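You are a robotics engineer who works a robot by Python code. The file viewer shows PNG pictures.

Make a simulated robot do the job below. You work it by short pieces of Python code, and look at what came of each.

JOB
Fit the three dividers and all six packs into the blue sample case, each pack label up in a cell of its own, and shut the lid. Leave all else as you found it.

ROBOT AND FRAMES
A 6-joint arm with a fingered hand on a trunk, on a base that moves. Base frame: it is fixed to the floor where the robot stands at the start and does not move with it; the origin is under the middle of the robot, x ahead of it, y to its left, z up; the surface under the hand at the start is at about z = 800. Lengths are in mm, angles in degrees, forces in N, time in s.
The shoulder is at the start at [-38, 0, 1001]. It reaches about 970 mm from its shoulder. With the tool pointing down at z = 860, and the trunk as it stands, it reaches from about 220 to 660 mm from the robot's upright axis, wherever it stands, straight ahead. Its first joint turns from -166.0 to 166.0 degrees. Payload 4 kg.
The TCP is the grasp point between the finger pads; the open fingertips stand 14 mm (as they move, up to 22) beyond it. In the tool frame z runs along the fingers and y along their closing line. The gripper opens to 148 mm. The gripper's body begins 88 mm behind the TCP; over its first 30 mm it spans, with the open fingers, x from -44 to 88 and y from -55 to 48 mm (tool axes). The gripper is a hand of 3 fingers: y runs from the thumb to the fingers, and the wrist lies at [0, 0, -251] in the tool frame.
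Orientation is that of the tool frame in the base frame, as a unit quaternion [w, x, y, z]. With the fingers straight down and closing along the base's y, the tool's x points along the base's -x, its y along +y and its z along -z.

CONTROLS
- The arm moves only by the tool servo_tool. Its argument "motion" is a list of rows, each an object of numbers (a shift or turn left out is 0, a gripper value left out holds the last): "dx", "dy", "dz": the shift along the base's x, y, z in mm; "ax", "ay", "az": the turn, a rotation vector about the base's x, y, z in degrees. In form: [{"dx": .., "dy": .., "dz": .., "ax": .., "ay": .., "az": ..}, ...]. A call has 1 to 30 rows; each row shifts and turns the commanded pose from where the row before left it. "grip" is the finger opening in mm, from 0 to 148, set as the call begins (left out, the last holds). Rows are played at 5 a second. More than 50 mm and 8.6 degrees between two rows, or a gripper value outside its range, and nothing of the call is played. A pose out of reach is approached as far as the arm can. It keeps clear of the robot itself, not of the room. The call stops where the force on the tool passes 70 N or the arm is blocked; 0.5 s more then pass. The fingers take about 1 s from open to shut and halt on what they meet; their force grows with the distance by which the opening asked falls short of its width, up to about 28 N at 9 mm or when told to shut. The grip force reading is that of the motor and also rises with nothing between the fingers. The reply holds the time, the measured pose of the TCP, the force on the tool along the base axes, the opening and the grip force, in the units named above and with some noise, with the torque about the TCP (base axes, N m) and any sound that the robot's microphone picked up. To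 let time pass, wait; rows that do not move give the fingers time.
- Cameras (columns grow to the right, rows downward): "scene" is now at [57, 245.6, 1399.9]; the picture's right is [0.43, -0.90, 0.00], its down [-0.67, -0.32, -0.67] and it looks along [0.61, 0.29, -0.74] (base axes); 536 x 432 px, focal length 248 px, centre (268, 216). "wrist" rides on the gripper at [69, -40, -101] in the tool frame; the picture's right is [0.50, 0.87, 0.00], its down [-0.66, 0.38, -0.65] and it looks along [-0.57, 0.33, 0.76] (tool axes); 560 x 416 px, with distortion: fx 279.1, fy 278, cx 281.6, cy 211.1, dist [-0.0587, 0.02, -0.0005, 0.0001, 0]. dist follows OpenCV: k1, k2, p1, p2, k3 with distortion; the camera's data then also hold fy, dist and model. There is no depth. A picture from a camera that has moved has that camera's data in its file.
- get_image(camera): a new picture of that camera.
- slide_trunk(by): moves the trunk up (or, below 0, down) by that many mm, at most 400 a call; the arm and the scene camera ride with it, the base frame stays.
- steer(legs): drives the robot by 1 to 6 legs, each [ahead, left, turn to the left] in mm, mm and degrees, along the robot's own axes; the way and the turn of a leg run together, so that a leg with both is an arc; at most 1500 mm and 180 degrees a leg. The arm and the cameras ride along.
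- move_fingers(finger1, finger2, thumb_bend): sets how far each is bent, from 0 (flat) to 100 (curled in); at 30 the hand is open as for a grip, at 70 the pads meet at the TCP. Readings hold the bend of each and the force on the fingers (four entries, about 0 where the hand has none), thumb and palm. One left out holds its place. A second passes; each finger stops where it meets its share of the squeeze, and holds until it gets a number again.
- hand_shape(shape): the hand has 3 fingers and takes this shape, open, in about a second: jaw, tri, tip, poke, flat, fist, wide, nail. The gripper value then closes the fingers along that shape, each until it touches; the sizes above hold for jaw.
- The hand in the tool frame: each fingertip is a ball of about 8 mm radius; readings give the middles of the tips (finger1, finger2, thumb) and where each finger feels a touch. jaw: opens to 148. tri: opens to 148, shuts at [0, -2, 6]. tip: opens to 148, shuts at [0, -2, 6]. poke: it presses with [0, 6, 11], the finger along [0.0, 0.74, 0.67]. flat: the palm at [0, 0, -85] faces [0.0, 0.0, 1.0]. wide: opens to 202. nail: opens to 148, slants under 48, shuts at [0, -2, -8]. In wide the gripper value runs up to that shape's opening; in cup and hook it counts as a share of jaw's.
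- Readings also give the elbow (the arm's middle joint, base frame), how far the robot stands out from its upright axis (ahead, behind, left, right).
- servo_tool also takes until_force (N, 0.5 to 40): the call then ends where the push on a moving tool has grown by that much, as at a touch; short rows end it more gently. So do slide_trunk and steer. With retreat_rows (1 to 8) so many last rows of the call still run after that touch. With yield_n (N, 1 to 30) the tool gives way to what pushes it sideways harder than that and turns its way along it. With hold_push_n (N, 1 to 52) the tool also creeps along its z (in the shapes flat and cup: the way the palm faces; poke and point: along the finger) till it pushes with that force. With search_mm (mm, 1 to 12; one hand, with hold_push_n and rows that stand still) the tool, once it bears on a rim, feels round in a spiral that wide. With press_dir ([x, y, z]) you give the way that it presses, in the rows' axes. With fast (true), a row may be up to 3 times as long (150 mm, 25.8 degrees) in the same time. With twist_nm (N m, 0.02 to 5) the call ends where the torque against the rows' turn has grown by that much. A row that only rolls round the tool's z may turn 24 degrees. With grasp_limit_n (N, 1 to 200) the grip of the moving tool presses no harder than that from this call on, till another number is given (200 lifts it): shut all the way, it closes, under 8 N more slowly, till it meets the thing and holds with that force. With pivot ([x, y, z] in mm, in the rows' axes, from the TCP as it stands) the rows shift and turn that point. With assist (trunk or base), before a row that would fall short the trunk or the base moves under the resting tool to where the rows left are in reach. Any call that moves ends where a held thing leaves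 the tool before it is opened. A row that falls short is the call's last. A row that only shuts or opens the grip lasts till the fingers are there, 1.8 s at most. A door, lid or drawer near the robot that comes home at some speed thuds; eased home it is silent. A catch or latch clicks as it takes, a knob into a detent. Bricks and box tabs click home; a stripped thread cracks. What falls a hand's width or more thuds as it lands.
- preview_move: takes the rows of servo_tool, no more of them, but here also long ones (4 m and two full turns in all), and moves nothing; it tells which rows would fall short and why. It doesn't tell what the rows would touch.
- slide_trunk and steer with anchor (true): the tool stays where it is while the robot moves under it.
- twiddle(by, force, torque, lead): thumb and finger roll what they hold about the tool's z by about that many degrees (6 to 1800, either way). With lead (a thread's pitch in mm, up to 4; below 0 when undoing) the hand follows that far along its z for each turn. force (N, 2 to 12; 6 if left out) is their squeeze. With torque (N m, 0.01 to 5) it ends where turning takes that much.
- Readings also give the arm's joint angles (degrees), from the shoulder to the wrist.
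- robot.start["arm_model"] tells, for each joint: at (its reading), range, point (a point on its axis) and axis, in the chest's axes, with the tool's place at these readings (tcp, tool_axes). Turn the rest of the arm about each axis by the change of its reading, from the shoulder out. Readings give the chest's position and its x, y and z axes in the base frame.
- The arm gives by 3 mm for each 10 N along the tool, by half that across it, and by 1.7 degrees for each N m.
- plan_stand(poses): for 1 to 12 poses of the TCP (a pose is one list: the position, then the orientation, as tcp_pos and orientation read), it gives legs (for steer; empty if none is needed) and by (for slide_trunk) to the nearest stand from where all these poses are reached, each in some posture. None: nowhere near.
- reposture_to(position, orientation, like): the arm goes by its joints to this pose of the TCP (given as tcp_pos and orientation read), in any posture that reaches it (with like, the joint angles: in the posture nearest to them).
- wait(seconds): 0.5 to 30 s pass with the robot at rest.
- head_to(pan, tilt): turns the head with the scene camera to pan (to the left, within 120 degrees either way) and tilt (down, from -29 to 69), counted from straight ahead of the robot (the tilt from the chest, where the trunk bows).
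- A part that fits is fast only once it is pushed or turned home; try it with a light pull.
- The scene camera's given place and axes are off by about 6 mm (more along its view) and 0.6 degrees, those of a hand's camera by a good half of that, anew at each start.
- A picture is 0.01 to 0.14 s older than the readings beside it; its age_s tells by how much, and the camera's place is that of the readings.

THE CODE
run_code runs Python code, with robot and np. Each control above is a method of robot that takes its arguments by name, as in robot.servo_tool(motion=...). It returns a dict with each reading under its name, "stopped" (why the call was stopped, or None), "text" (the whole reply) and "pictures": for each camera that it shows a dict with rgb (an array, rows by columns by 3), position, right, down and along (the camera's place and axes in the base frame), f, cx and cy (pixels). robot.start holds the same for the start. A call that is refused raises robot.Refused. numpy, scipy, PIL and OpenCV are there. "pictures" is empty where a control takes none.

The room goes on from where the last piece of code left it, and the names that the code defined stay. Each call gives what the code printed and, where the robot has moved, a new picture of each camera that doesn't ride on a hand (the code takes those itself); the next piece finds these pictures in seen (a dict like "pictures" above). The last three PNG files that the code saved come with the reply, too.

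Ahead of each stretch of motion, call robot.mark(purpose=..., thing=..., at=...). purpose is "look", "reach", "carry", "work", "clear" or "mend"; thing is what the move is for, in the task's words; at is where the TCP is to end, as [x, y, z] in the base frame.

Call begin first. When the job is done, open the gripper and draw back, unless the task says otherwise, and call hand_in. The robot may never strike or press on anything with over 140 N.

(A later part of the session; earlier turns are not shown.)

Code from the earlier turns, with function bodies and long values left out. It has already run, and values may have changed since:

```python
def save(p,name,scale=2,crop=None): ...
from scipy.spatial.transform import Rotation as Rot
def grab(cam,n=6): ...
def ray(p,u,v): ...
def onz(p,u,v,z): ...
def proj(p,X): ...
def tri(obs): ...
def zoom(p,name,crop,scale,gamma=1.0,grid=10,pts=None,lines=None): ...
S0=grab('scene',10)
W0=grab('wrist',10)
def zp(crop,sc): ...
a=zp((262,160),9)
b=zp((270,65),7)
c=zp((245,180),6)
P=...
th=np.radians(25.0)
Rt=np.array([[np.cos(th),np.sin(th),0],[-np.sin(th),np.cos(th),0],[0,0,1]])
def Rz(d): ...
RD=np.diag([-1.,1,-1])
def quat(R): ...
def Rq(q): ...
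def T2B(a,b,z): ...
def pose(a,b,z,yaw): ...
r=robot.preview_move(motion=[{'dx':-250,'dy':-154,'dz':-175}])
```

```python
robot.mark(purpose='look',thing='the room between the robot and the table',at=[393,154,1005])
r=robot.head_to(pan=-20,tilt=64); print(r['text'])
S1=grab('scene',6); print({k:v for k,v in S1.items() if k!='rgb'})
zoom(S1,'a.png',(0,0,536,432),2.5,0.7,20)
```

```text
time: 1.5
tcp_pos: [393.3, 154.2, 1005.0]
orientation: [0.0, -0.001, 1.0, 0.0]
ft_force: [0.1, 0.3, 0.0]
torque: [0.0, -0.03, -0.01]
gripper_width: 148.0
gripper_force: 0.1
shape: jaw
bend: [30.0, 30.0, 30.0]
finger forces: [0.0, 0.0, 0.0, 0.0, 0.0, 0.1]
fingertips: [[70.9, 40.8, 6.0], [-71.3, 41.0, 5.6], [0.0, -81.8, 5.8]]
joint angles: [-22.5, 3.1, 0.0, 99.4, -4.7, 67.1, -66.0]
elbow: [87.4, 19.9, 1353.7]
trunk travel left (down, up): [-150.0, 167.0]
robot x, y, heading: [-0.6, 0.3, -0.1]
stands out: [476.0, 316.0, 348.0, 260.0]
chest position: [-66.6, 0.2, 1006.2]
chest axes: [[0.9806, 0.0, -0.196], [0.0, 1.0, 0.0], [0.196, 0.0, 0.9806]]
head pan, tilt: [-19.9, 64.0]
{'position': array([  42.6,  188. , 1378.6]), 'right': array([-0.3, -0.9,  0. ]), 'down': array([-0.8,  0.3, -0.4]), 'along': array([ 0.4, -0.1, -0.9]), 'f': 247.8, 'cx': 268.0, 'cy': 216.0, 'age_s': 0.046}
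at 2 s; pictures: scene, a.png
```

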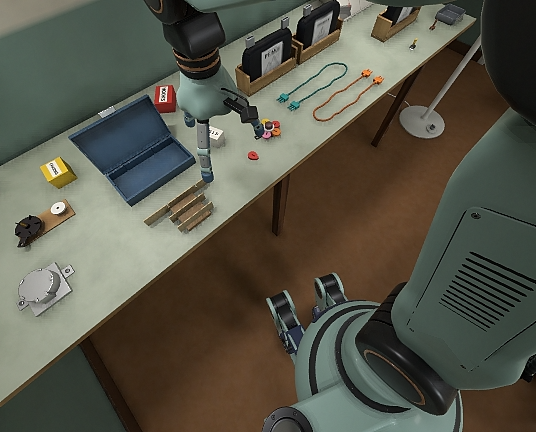

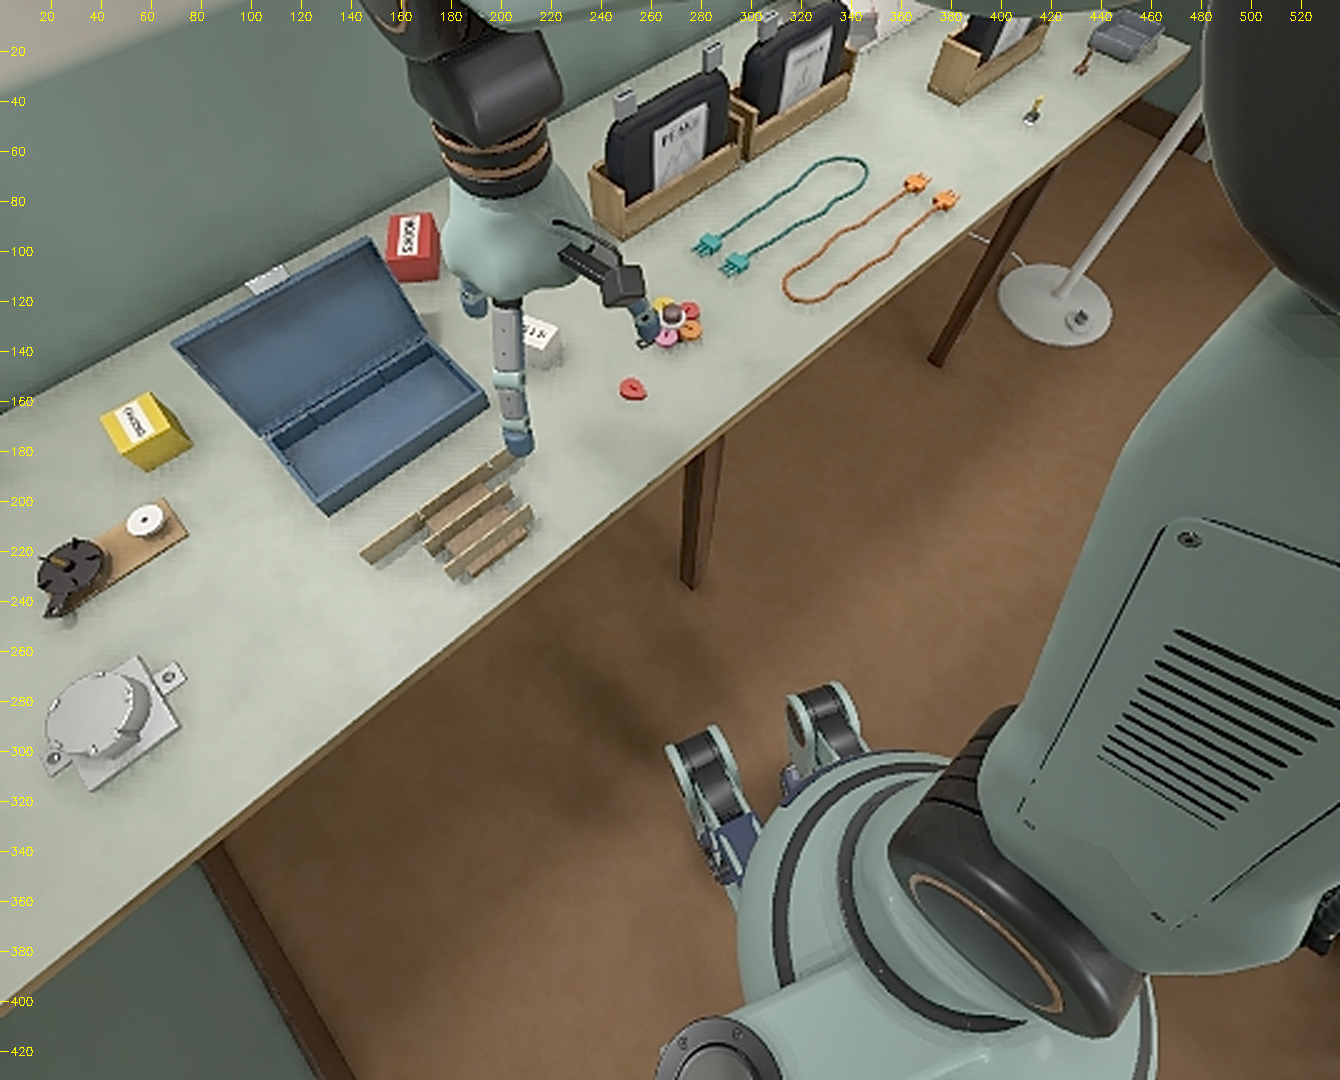

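```python
zoom(S1,'a.png',(240,250,400,432),6,0.7,10)
print(tri([(S0,308.6,416.5),(S1,268,297.5)]))
for z in (200,400,500,600,700,800,850):
    print(z,onz(S1,268,297.5,z),onz(S1,334,273,z),'| base rim',onz(S1,296,385,z),onz(S1,305,330,z),onz(S1,330,306,z),onz(S1,360,300,z),onz(S1,463,400,z))
AM=robot.start['arm_model']
def fk(q,chest_p,chest_ax):
    R=np.eye(3);t=np.zeros(3);pts=[]
    for i in range(7):
        ax=np.array(AM['axis'][i],float);p=np.array(AM['point'][i],float)
        pts.append(R@p+t)
        if np.linalg.norm(ax)<.5: continue
        Ri=Rot.from_rotvec(ax/np.linalg.norm(ax)*np.radians(q[i]-AM['at'][i])).as_matrix()
        t=t+R@(p-Ri@p);R=R@Ri
    C=np.array(chest_ax).T
    return C@(R@np.array(AM['tcp'])+t)+chest_p, C@R@np.array(AM['tool_axes']).T, [C@x+chest_p for x in pts]
print(fk(AM['at'],np.array(r['chest position']),r['chest axes']))
for d in (250,270,280,290,300,310,320,330,340,350,360):
    t=robot.preview_move(motion=[{'dx':d,'dy':-154,'dz':-165}])['text'];print(393+d,t.split('\n')[0])
```

```text
(array([196.4, 132.7, 157.7]), [np.float64(1.1528031484793737), np.float64(0.9135631754175115)])
200 [194.7 133.  200. ] [ 192.9 -200.4  200. ] | base rim [-156.4  141.8  200. ] [ 13.6  28.4 200. ] [  65.4 -116.7  200. ] [  42.2 -256.2  200. ] [-422.2 -449.4  200. ]
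400 [168.9 142.3 400. ] [ 167.4 -134.5  400. ] | base rim [-122.6  149.7  400. ] [ 18.5  55.5 400. ] [ 61.5 -65.  400. ] [  42.3 -180.8  400. ] [-343.3 -341.2  400. ]
500 [156. 147. 500.] [ 154.6 -101.5  500. ] | base rim [-105.8  153.6  500. ] [ 21.   69.1 500. ] [ 59.6 -39.1 500. ] [  42.3 -143.1  500. ] [-303.9 -287.1  500. ]
600 [143.1 151.6 600. ] [141.9 -68.6 600. ] | base rim [-88.9 157.5 600. ] [ 23.4  82.6 600. ] [ 57.6 -13.3 600. ] [  42.4 -105.4  600. ] [-264.4 -233.1  600. ]
700 [130.2 156.3 700. ] [129.1 -35.6 700. ] | base rim [-72.  161.4 700. ] [ 25.9  96.1 700. ] [ 55.7  12.6 700. ] [ 42.4 -67.7 700. ] [-225. -179.  700.]
800 [117.3 161.  800. ] [116.4  -2.7 800. ] | base rim [-55.1 165.3 800. ] [ 28.4 109.7 800. ] [ 53.8  38.4 800. ] [ 42.4 -30.1 800. ] [-185.6 -124.9  800. ]
850 [110.8 163.3 850. ] [110.   13.8 850. ] | base rim [-46.7 167.3 850. ] [ 29.6 116.4 850. ] [ 52.8  51.4 850. ] [ 42.4 -11.2 850. ] [-165.8  -97.9  850. ]
(array([ 394.2,  155. , 1004.4]), array([[-1.,  0.,  0.],
       [ 0.,  1.,  0.],
       [ 0.,  0., -1.]]), [array([-70. ,   0.2, 836.1]), array([ -37.2,    0.2, 1000.3]), array([  -9.7,    2.5, 1109.2]), array([  88.4,   22.5, 1354.4]), array([ 196.3,   67. , 1346.3]), array([ 394.1,  154.9, 1255. ]), array([ 394.2,  154.9, 1185.1])])
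643 every row is in reach
663 every row is in reach
673 every row is in reach
683 would fall short: row 1 (row 1: the arm is stretched; short by 5.0 mm and 0.0 degrees; the last pose is in reach with the trunk moved by 50.0 mm; with assist the robot looks for a place from which the rows are in reach)
693 would fall short: row 1 (row 1: the arm is stretched; short by 17.0 mm and 0.0 degrees; the last pose is in reach with the trunk moved by 100.0 mm; with assist the robot looks for a place from which the rows are in reach)
703 would fall short: row 1 (row 1: the arm is stretched; short by 30.0 mm and 0.0 degrees; the last pose is in reach with the trunk moved by 150.0 mm; with assist the robot looks for a place from which the rows are in reach)
713 would fall short: row 1 (row 1: the arm is stretched; short by 43.0 mm and 0.0 degrees; no clear posture reaches the last pose from here; it does with the base 100.0 mm ahead and 0.0 to the left; it does with the tool turned by [21.0, -21.0, 0.0] degrees about the base axes; with assist the robot looks for a place from which the rows are in reach)
723 would fall short: row 1 (row 1: the arm is stretched; short by 54.0 mm and 0.0 degrees; no clear posture reaches the last pose from here; it does with the base 100.0 mm ahead and 0.0 to the left; it does with the tool turned by [0.0, -30.0, 0.0] degrees about the base axes; with assist the robot looks for a place from which the rows are in reach)
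733 would fall short: row 1 (row 1: the arm is stretched; short by 68.0 mm and 0.0 degrees; no clear posture reaches the last pose from here; it does with the base 100.0 mm ahead and 0.0 to the left and the trunk moved by 150.0; it does with the tool turned by [0.0, -30.0, 0.0] degrees about the base axes; with assist the robot looks for a place from which the rows are in reach)
743 would fall short: row 1 (row 1: the arm is stretched; short by 80.0 mm and 0.0 degrees; no clear posture reaches the last pose from here; it does with the base 100.0 mm ahead and 0.0 to the left and the trunk moved by 150.0; it does with the tool turned by [0.0, -30.0, 0.0] degrees about the base axes; with assist the robot looks for a place from which the rows are in reach)
753 would fall short: row 1 (row 1: the arm is stretched; short by 93.0 mm and 0.0 degrees; no clear posture reaches the last pose from here; it does with the base 100.0 mm ahead and 0.0 to the left and the trunk moved by 150.0; it does with the tool turned by [0.0, -30.0, 0.0] degrees about the base axes; with assist the robot looks for a place from which the rows are in reach)
at 2 s; pictures: scene, a.png
```

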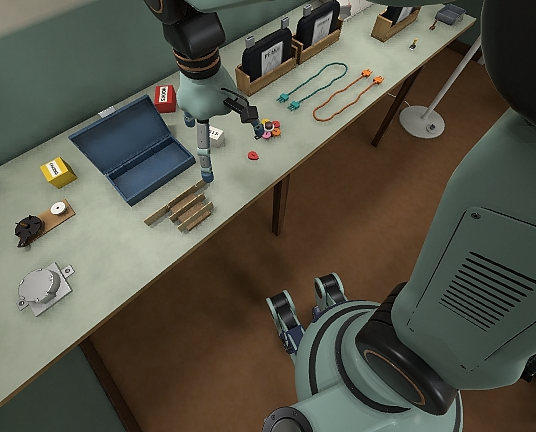

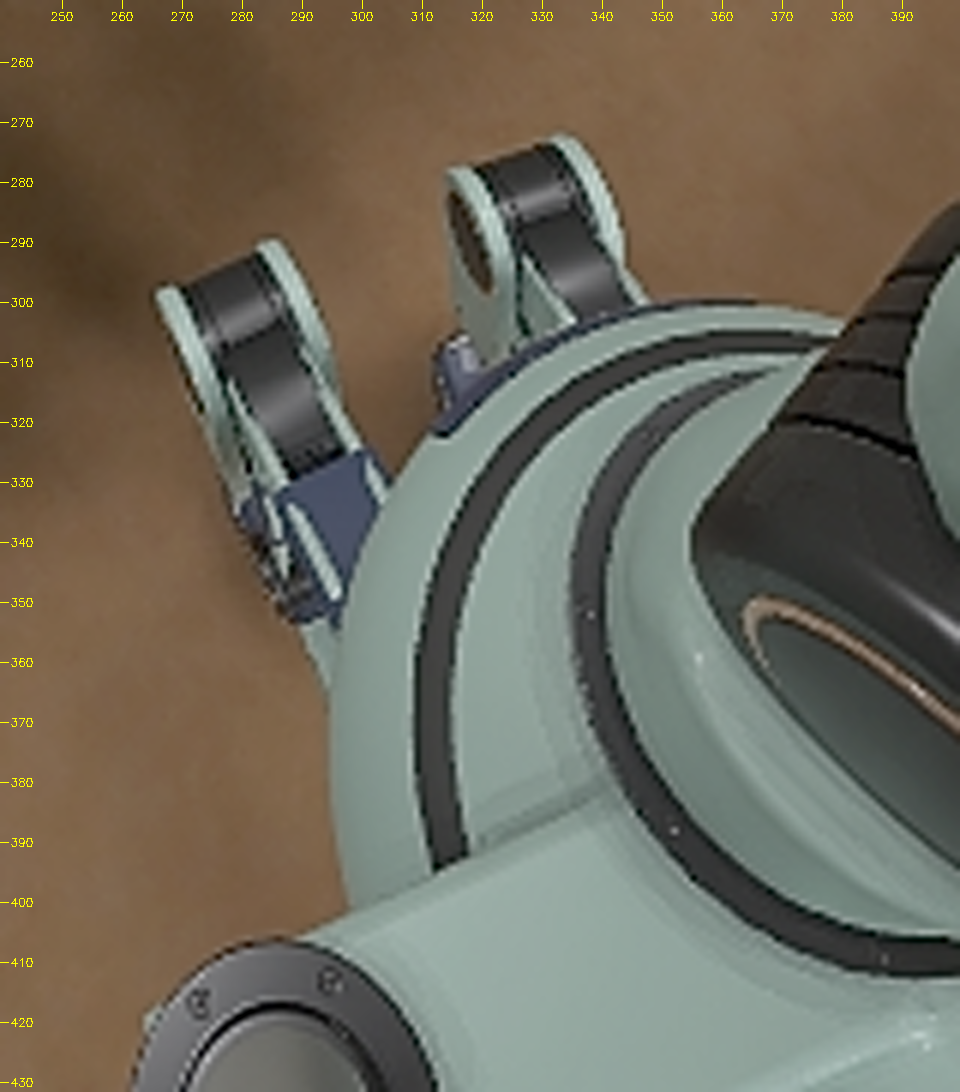

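```python
from scipy.optimize import least_squares
CH=np.array(r['chest axes']); CP=np.array([-66.0,0,1006.2])
idx=[0,1,3,4,5,6]
lo=np.array([AM['range'][i][0] for i in idx]);hi=np.array([AM['range'][i][1] for i in idx])
def ik(p,R,q0=None,cp=CP,ch=CH):
    def f(x):
        q=np.zeros(7);q[idx]=x
        t,Q,_=fk(q,cp,ch)
        return np.r_[t-p,200*Rot.from_matrix(Q@R.T).as_rotvec()]
    if q0 is None:
        al=np.degrees(np.arctan2(p[1],p[0]+38)); yaw=np.degrees(np.arctan2(-R[0,1],R[1,1]))
        j7=((-88.5-(yaw-al))+180)%360-180
        q0=np.clip([-al,20,90,0,60,j7],lo+1,hi-1)
    s=least_squares(f,q0,bounds=(lo,hi))
    return s.x,np.linalg.norm(s.fun)
tests={'s1':(434,85,826,-90),'long':(507,85,826,90),'long-90':(507,85,826,-90),'caseL+90':(665,85,826,90),'purple':(900,450,835,-90),'red':(840,-105,835,-90),'orange':(775,-210,835,-90),'behind':(900,80,835,-90)}
for st in [(250,215),(265,230),(180,200)]:
    print(st)
    for k,(a_,b_,z_,y_) in tests.items():
        q,e=ik(np.array([a_-st[0],b_-st[1],z_]),Rz(y_)@RD); print('  ',k,q,round(e,1))
```

```text
(250, 215)
   s1 [ 32.8  -3.6 147.   12.4  29.3 -43.3] 7.5
   long [ 25.4   2.  138.    9.7  30.1 146.6] 0.0
   long-90 [ 25.5   2.  138.    9.7  30.1 -33.4] 0.0
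   caseL+90 [ 16.9  17.8 109.9   4.9  41.5 159.7] 0.0
   purple [-19.7  66.8  12.1  -3.8  89.6  19.3] 4.1
   red [ 28.2  55.9  35.7   5.4  78.4 -28.8] 0.0
   orange [ 38.5  57.3  35.2   7.1  78.8 -39.4] 0.0
   behind [ 11.6  53.5  38.5   2.3  76.9 -11.9] 0.0
(265, 230)
   s1 [ 37.8  -3.2 147.   13.6  30.1 -49.3] 10.2
   long [ 29.3   1.6 139.2  11.1  29.8 141.5] 0.0
   long-90 [ 29.3   1.6 139.2  11.1  29.8 -38.5] 0.0
   caseL+90 [ 19.3  16.8 112.    5.7  40.7 156.7] 0.0
   purple [-18.9  56.5  33.2  -3.7  79.7  19.3] 0.0
   red [ 29.9  53.9  40.1   5.8  76.2 -30.8] 0.0
   orange [ 40.3  56.5  37.1   7.4  77.8 -41.3] 0.0
   behind [ 13.1  50.   45.6   2.7  73.4 -13.7] 0.0
(180, 200)
   s1 [ 23.1   0.9 139.5   9.   29.5 -30.5] 0.0
   long [ 18.6   8.1 127.2   6.4  34.1 156.4] 0.0
   long-90 [ 18.6   8.1 127.3   6.4  34.1 -23.6] 0.0
   caseL+90 [ 13.   25.2  95.8   3.4  48.  164.9] 0.0
   purple [-19.   67.3  12.1  -3.7  79.1  18.7] 48.3
   red [ 24.6  67.4  12.1   4.7  84.5 -24.2] 25.7
   orange [ 34.2  68.2  12.1   6.4  85.6 -33.7] 21.1
   behind [ 9.4 66.6 12.1  1.9 83.7 -9.2] 29.2
at 2 s; pictures: none, as the robot has not moved
```

```python
LOG=[]
def show(r,keys=('stopped','time','tcp_pos','orientation','ft_force','torque','gripper_width','gripper_force','finger forces','fingertips','joint angles')):
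    print({k:r.get(k) for k in keys})
    for l in r['text'].split('\n'):
        if 'sound' in l or 'hear' in l or 'micro' in l: print(l)
W0['tcp']=np.array(robot.start['tcp_pos']);W0['R']=Rq(robot.start['orientation'])
robot.mark(purpose='reach',thing='the long divider (drive up to the table)',at=[488,390,1005])
r=robot.steer(legs=[[208,48,24]]); print(r['text'])
S2=grab('scene',8);W1=grab('wrist',8)
zoom(S2,'a.png',(100,60,380,300),4.5,0.8,20)
zoom(W1,'b.png',(0,0,560,416),2.4,0.7,20)
```

```text
time: 3.5
tcp_pos: [488.4, 392.0, 1004.8]
orientation: [0.0, -0.208, 0.978, 0.0]
ft_force: [0.7, -0.4, -1.2]
torque: [0.01, -0.01, 0.0]
gripper_width: 148.0
gripper_force: 0.1
shape: jaw
bend: [30.0, 30.0, 30.0]
finger forces: [0.0, 0.1, 0.0, 0.0, 0.0, 0.0]
fingertips: [[70.9, 40.8, 6.0], [-71.3, 41.0, 5.6], [0.0, -81.8, 5.8]]
joint angles: [-22.5, 3.1, 0.0, 99.4, -4.7, 67.1, -66.0]
elbow: [264.5, 148.0, 1354.4]
trunk travel left (down, up): [-150.0, 167.0]
robot x, y, heading: [194.1, 89.0, 23.9]
stands out: [477.0, 315.0, 348.0, 260.0]
chest position: [130.3, 62.6, 1007.6]
chest axes: [[0.8957, 0.399, -0.1964], [-0.4069, 0.9135, 0.0], [0.1794, 0.0799, 0.9805]]
head pan, tilt: [-19.9, 64.0]
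at 3 s; pictures: scene, a.png, b.png
```

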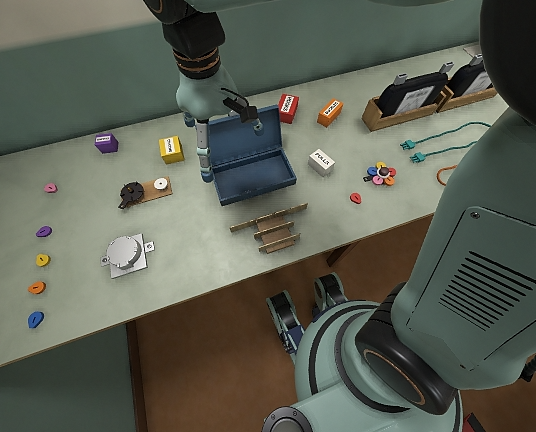

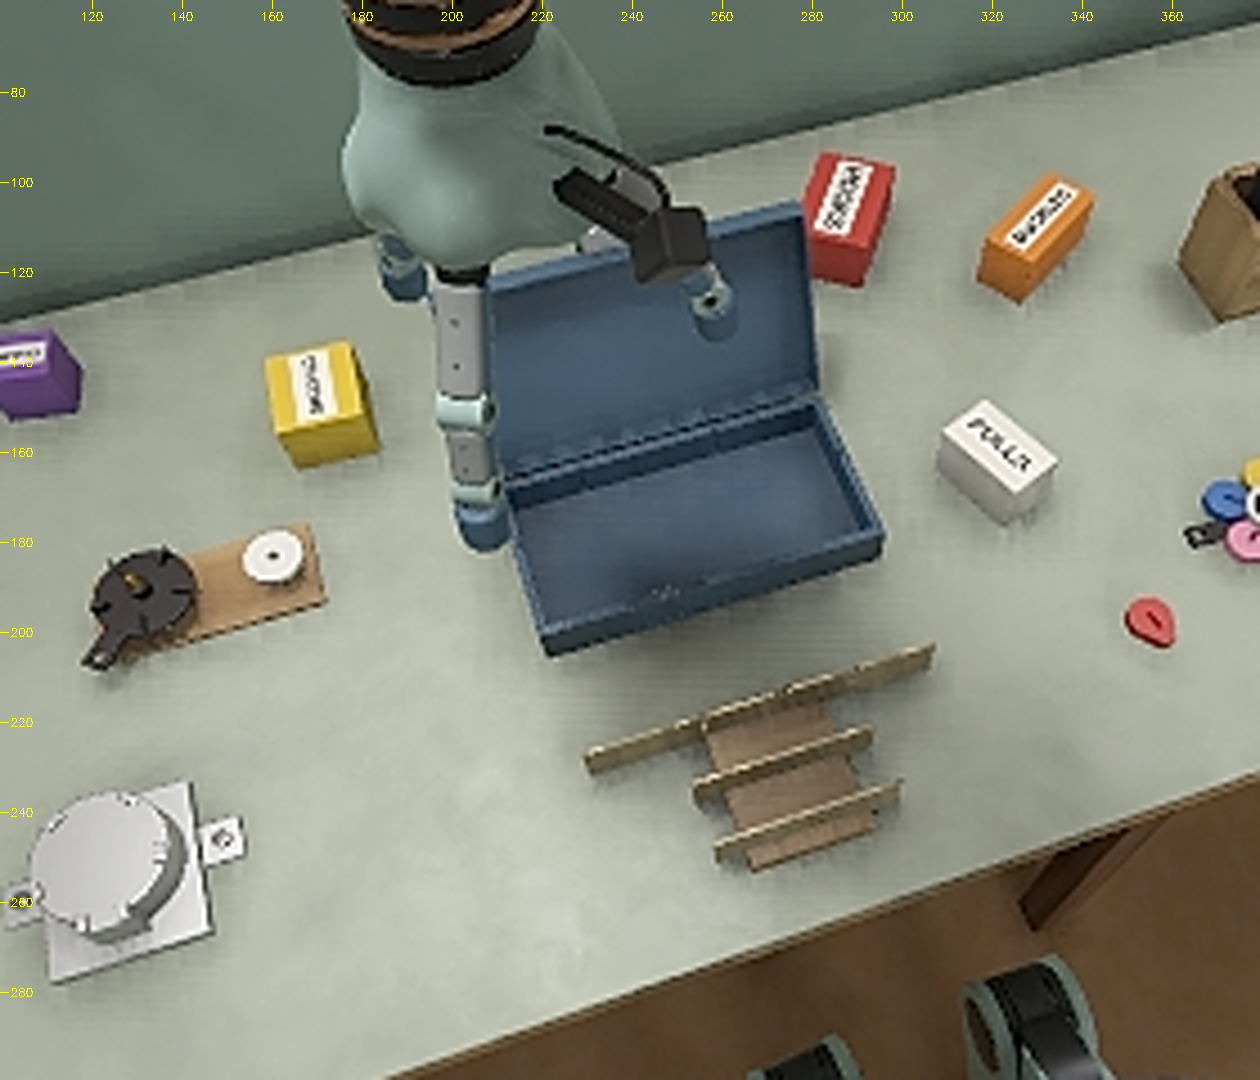

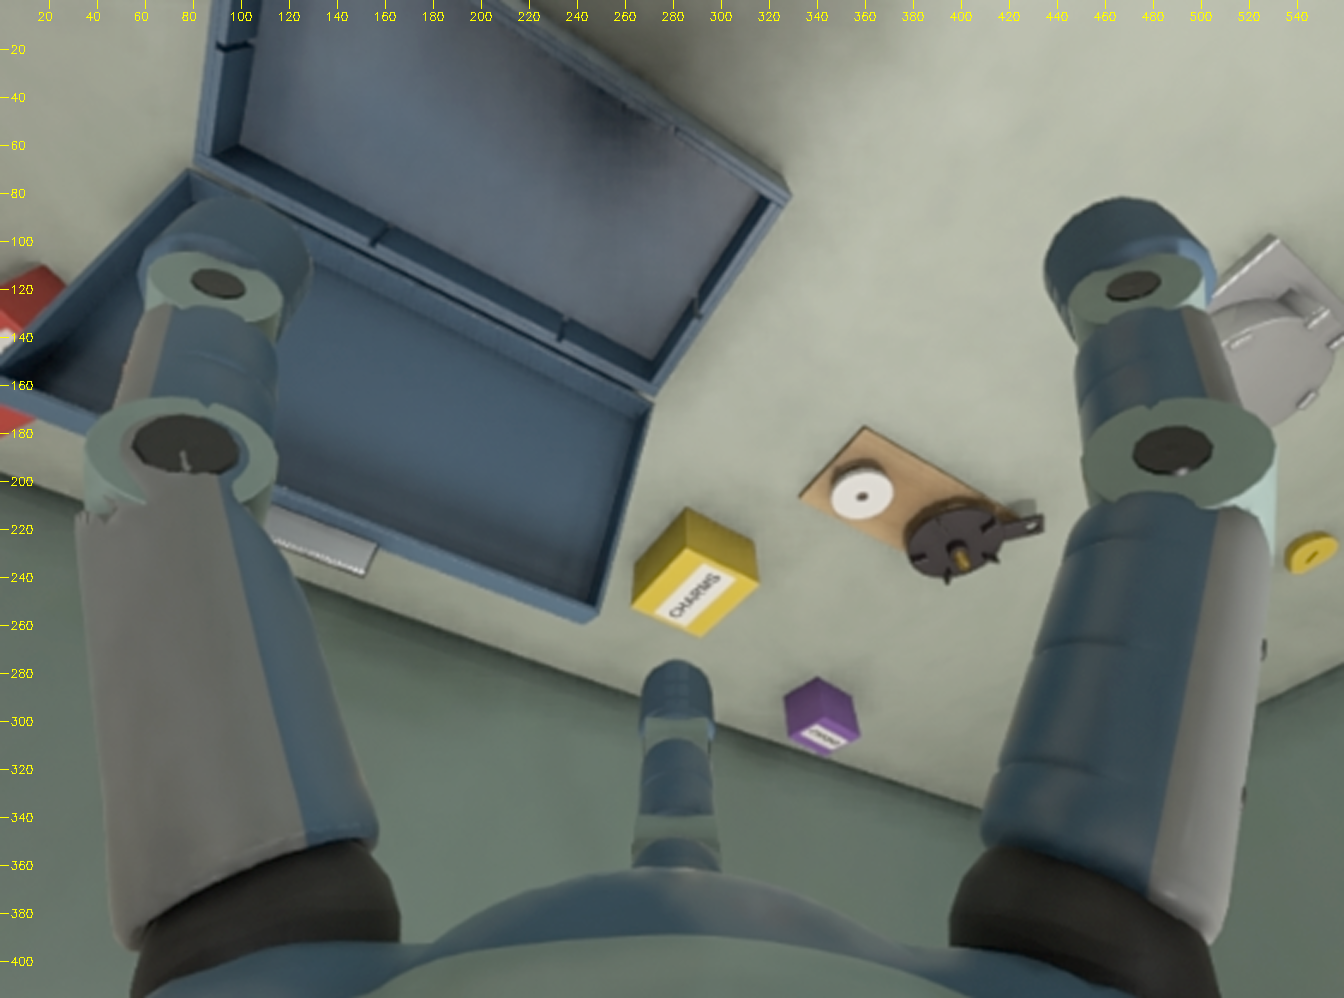

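```python
cur=r
def tag(W):
    W['tcp']=np.array(cur['tcp_pos']);W['R']=Rq(cur['orientation']);return W
tag(W1)
def B2T(X): return Rt@np.array(X)
def RT(yaw): return Rz(25+yaw)@RD
def rows_to(way,step=35,astep=7.5,start=None):
    p,R=start if start is not None else (np.array(cur['tcp_pos']),Rq(cur['orientation']))
    rows=[]
    for w in way:
        p1,R1=np.array(w[0],float),w[1]
        st=w[2] if len(w)>2 else step
        rv=np.degrees(Rot.from_matrix(R1@R.T).as_rotvec());d=p1-p
        n=max(1,int(np.ceil(max(np.linalg.norm(d)/st,np.linalg.norm(rv)/astep))))
        rows+=[dict(zip(('dx','dy','dz','ax','ay','az'),map(float,np.r_[d,rv]/n))) for i in range(n)]
        p,R=p1,R1
    return rows
def go(way,step=35,astep=7.5,pr=True,**kw):
    global cur
    rows=rows_to(way,step,astep)
    cur=robot.servo_tool(motion=rows,**kw); LOG.append(cur)
    if pr: st()
    return cur
def st():
    R=Rt@Rq(cur['orientation']); yaw=np.degrees(np.arctan2(-R[0,1],R[1,1]))
    print('t',cur['time'],'stop',cur['stopped'],'T',B2T(cur['tcp_pos']),'yaw %.2f'%yaw,'z',np.round(np.degrees(R[:2,2]),2).tolist(),'F',Rt@cur['ft_force'],'Tq',np.round(Rt@cur['torque'],2).tolist(),'w',cur['gripper_width'],cur['gripper_force'],cur['finger forces'],'j',cur['joint angles'])
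    ks=[k for k in cur if k not in robot.start and k not in('pictures','text')]
    if ks: print({k:cur[k] for k in ks})
robot.mark(purpose='reach',thing='the long divider',at=T2B(505,85,828).tolist())
go([(T2B(560,115,965),RT(45))],grip=100)
W2=tag(grab('wrist',8))
zoom(W2,'b.png',(0,0,560,416),2.4,0.7,20)
print(cur['text'])
```

```text
t 5.3 stop None T [560.4 113.5 965.3] yaw 45.05 z [-0.02, 0.11] F [-0.5  0.   0. ] Tq [0.01, -0.04, -0.01] w 97.8 0.0 [0.0, 0.0, 0.0, 0.0, 0.0, 0.0] j [-19.6, -2.9, 0.0, 114.2, -4.4, 58.2, -114.5]
{"joints allow a turn about the tool's z of": [280.0, -50.0]}
time: 5.3
tcp_pos: [459.9, 339.7, 965.3]
orientation: [0.0, -0.574, 0.819, 0.001]
ft_force: [-0.5, -0.2, 0.0]
torque: [0.03, -0.03, -0.01]
gripper_width: 97.8
gripper_force: 0.0
shape: jaw
bend: [43.0, 43.0, 44.0]
finger forces: [0.0, 0.0, 0.0, 0.0, 0.0, 0.0]
fingertips: [[50.0, 29.7, 5.6], [-50.3, 29.3, 6.5], [-0.9, -58.3, 6.0]]
joint angles: [-19.6, -2.9, 0.0, 114.2, -4.4, 58.2, -114.5]
elbow: [240.6, 118.6, 1366.7]
joints allow a turn about the tool's z of: [280.0, -50.0]
trunk travel left (down, up): [-150.0, 167.0]
robot x, y, heading: [194.5, 89.4, 23.9]
stands out: [412.0, 316.0, 348.0, 260.0]
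chest position: [130.6, 62.8, 1007.5]
chest axes: [[0.8956, 0.3993, -0.1961], [-0.4073, 0.9133, -0.0001], [0.1791, 0.0799, 0.9806]]
head pan, tilt: [-19.9, 64.0]
at 5 s; pictures: scene, b.png
```

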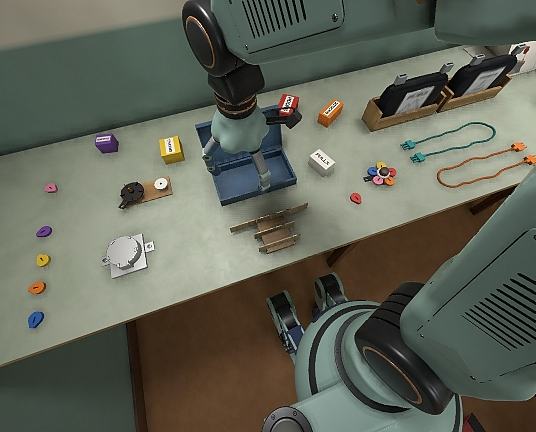

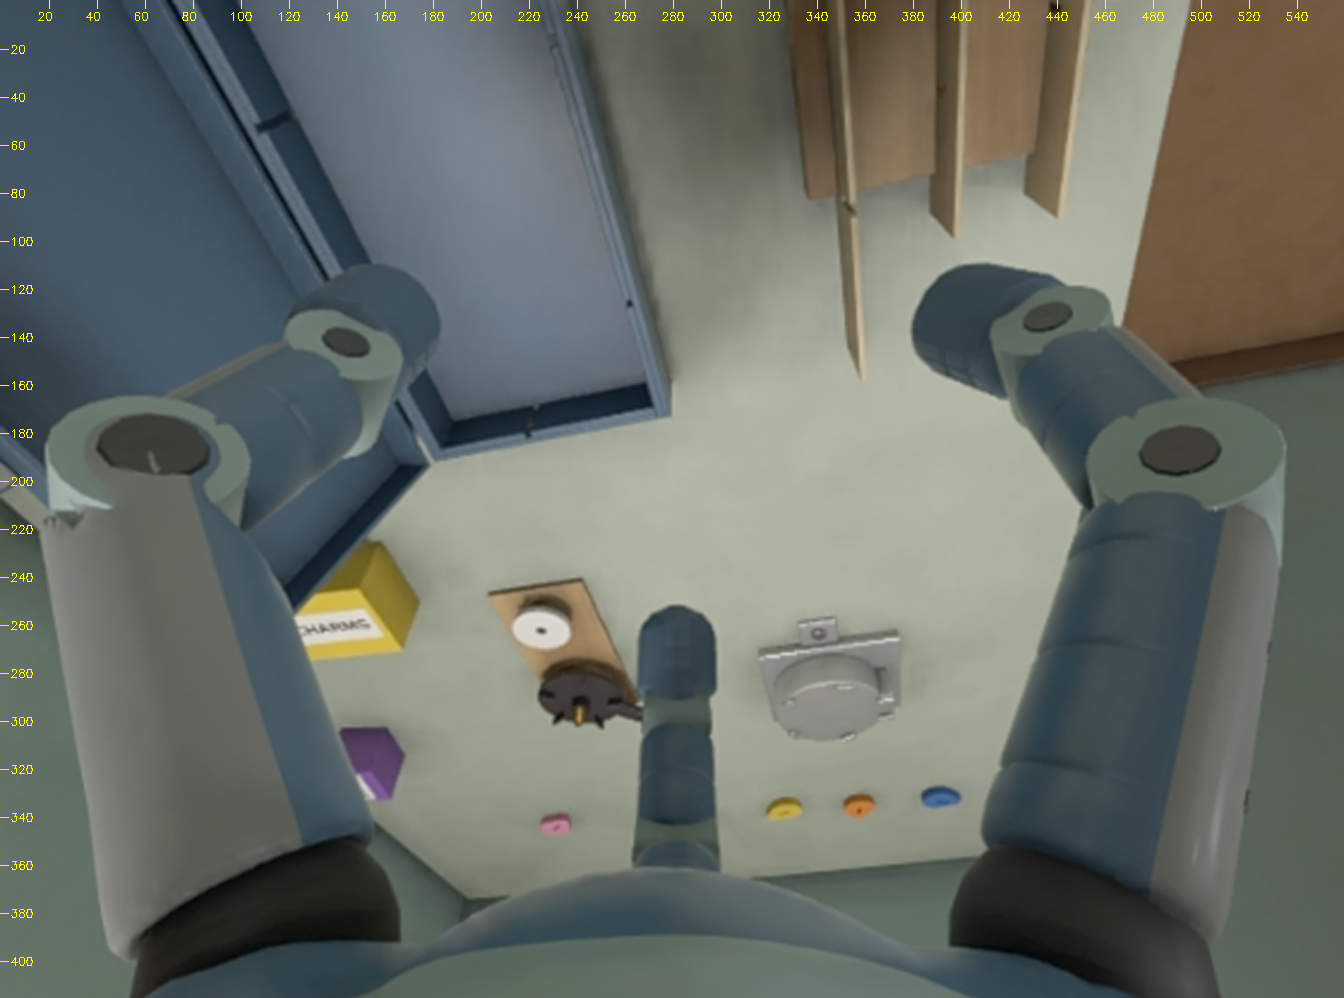

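```python
go([(T2B(510,85,885),RT(90))],grip=36)
W3=tag(grab('wrist',8));S3=grab('scene',8)
zoom(W3,'b.png',(0,0,560,416),2.4,0.7,20)
zoom(S3,'a.png',(180,90,380,270),6,0.8,20)
print(cur['fingertips'],cur['bend'])
```

```text
t 7.0 stop None T [509.5  87.  884.6] yaw 89.91 z [0.19, 0.12] F [-0.7 -0.5  1.3] Tq [0.02, 0.01, -0.01] w 34.7 0.1 [0.1, 0.0, 0.1, 0.1, 0.0, 0.0] j [-16.8, -3.6, 0.0, 130.8, -4.7, 41.9, -161.0]
{"joints allow a turn about the tool's z of": [330.0, -10.0]}
[[21.5, 11.6, 5.6], [-21.5, 12.0, 6.0], [-0.3, -24.4, 6.1]] [61.0, 61.0, 61.0]
at 7 s; pictures: scene, b.png, a.png
```

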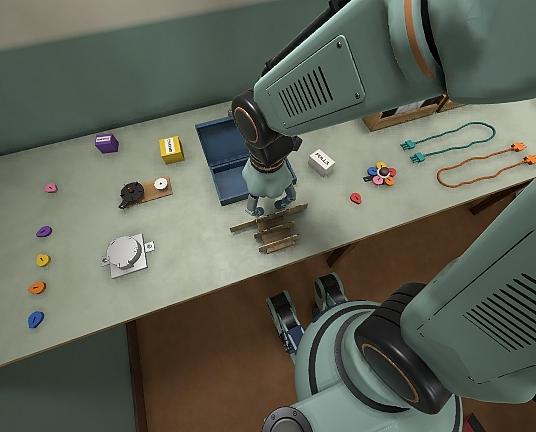

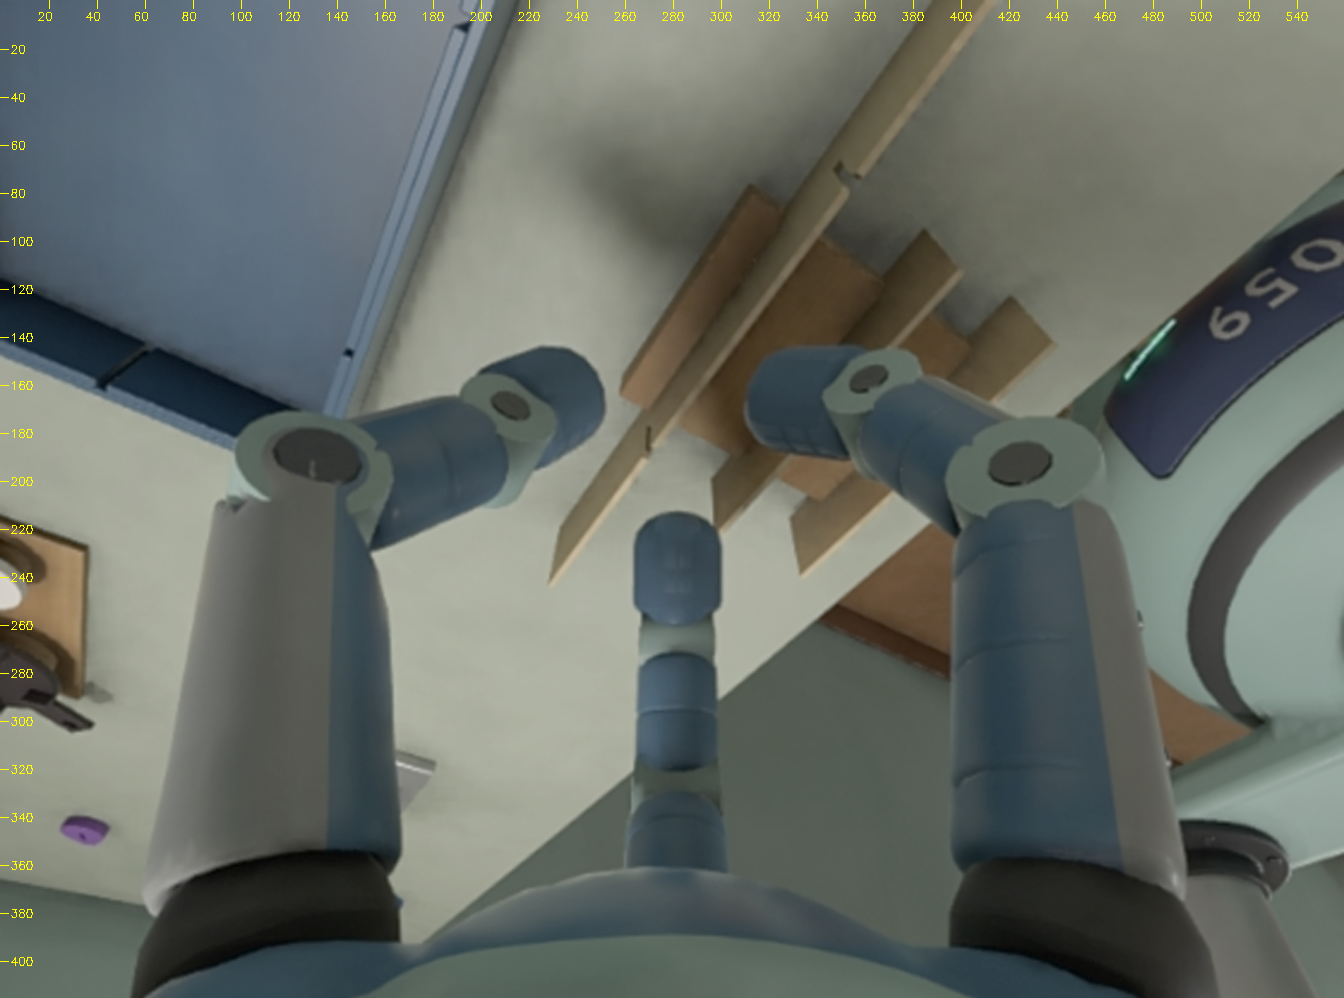

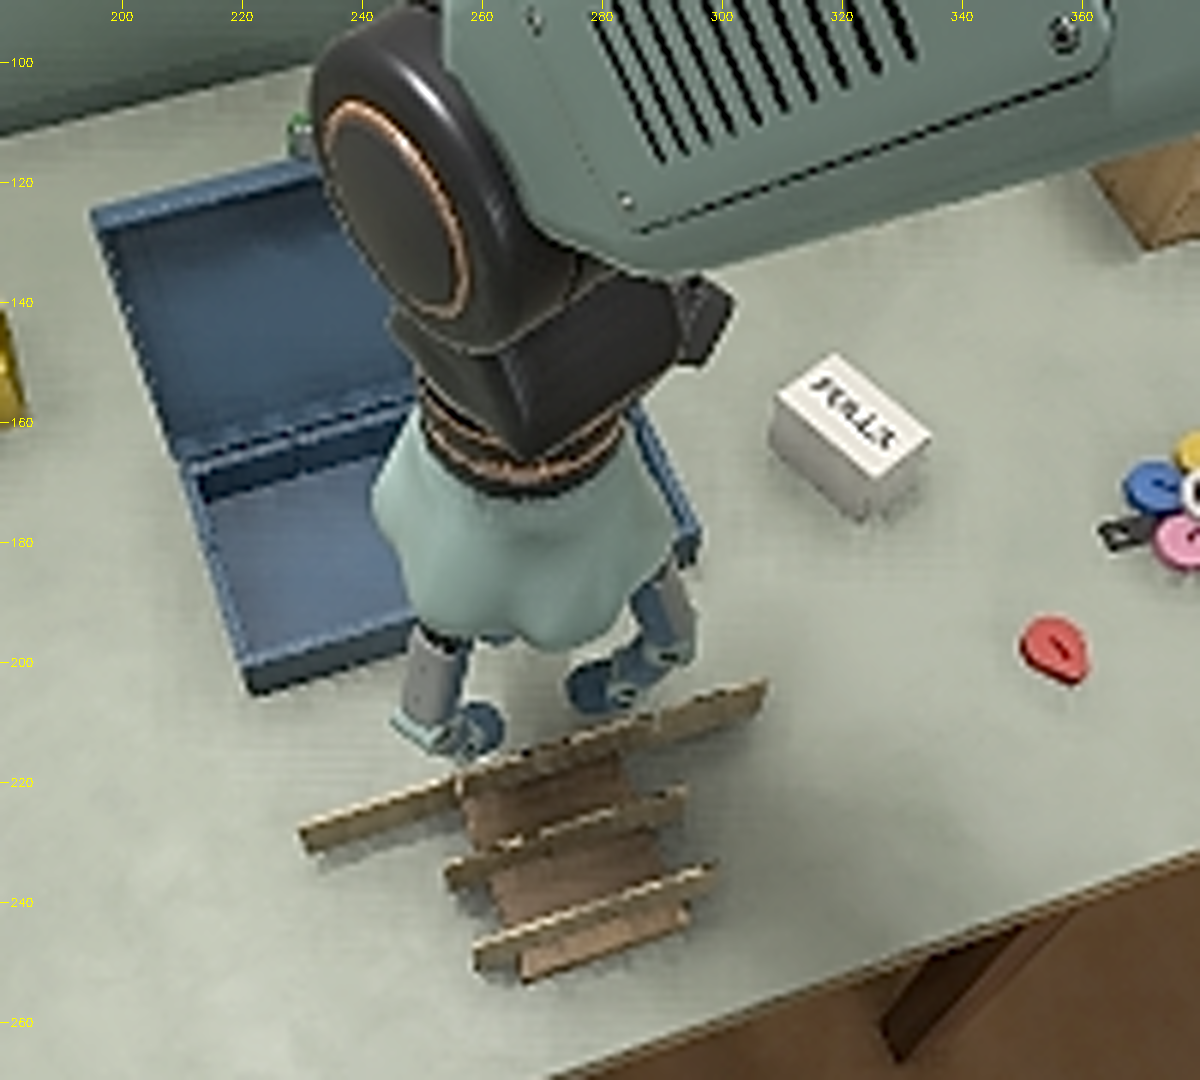

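```python
zoom(W3,'a.png',(0,0,230,190),6,0.7,10)
zoom(W3,'b.png',(220,0,450,250),5,0.7,10)
zoom(W2,'c.png',(80,0,290,200),6,0.7,10)
```

```text
at 7 s; pictures: a.png, b.png, c.png
```

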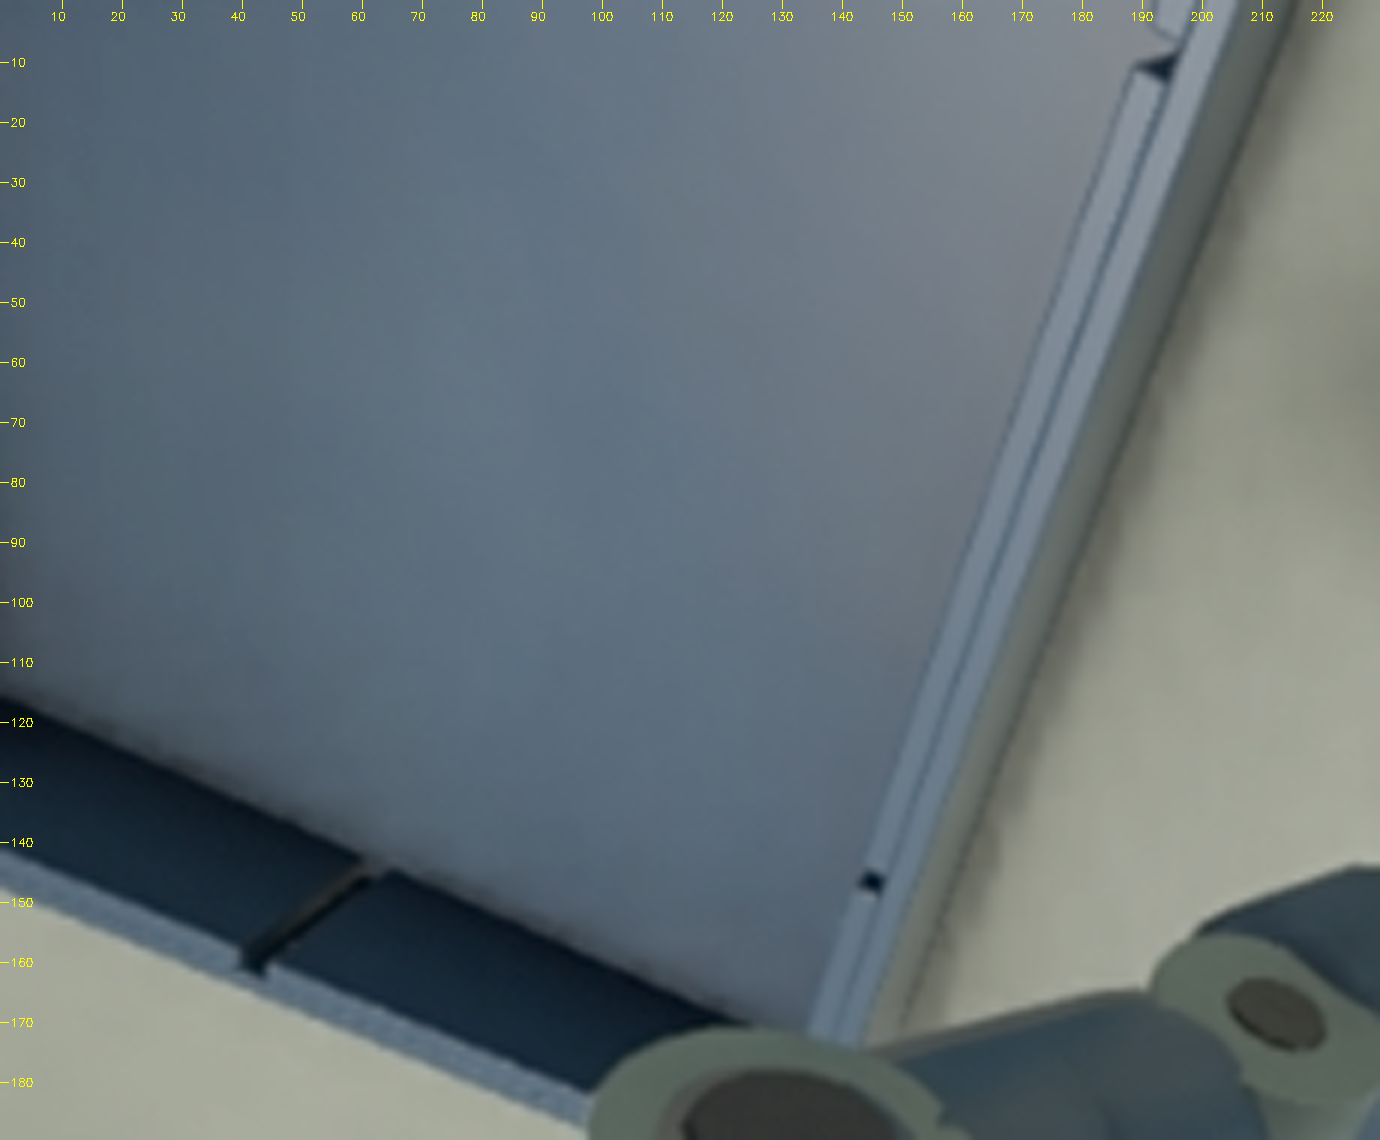

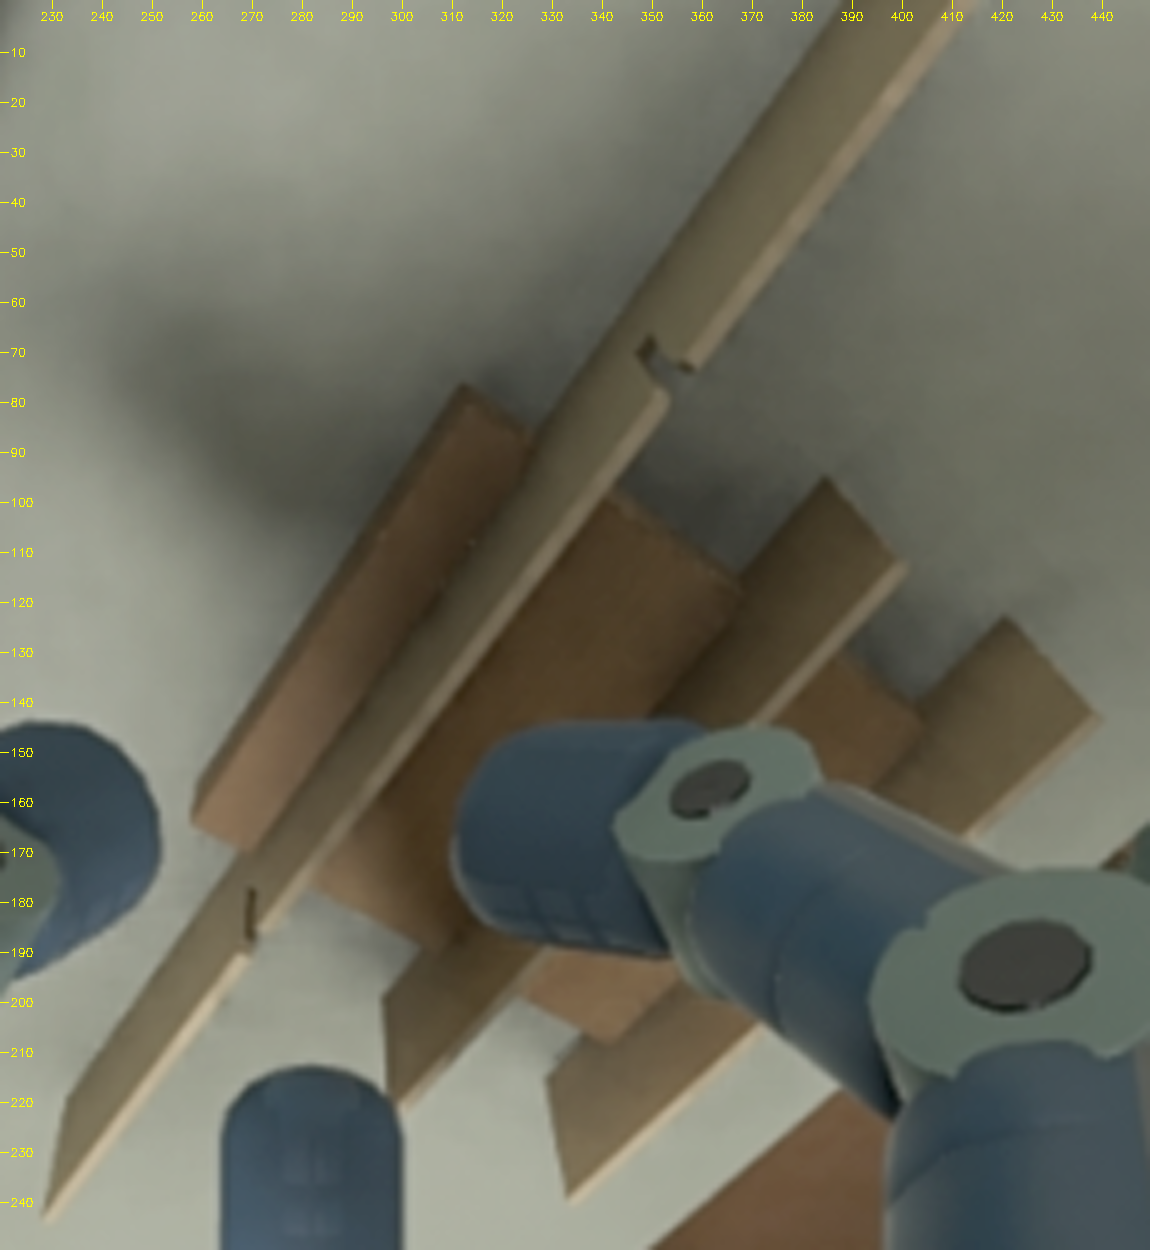

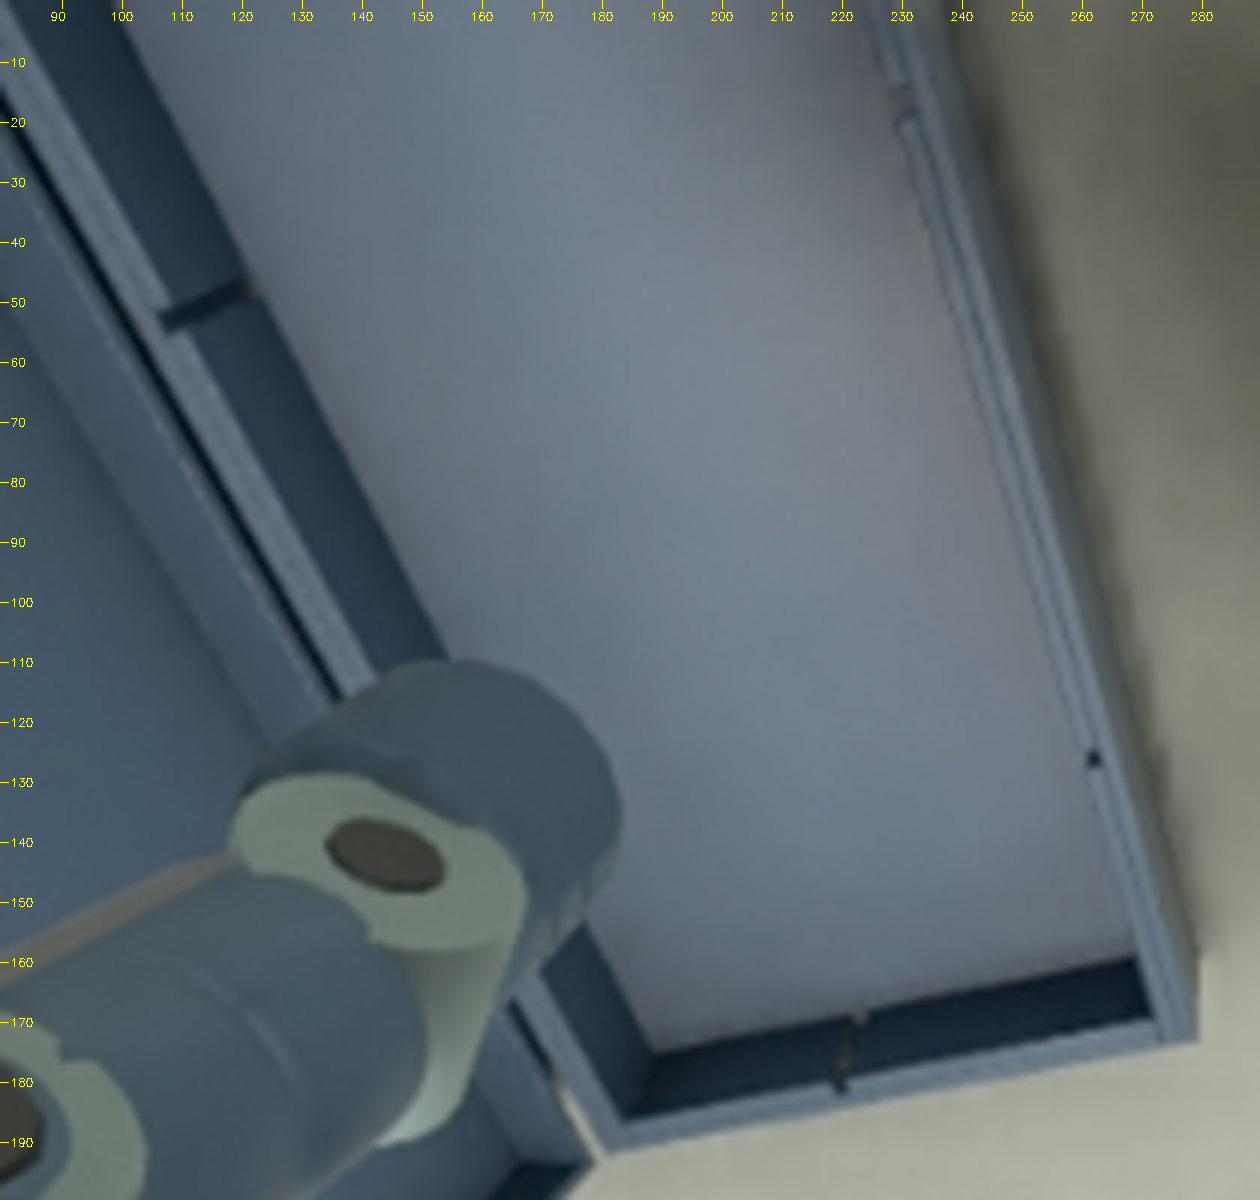

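```python
zoom(W2,'a.png',(320,0,470,170),7,0.7,10)
zoom(W1,'b.png',(70,0,340,180),5,0.6,10)
zoom(W1,'c.png',(210,160,440,325),6,0.7,10)
```

```text
at 7 s; pictures: a.png, b.png, c.png
```

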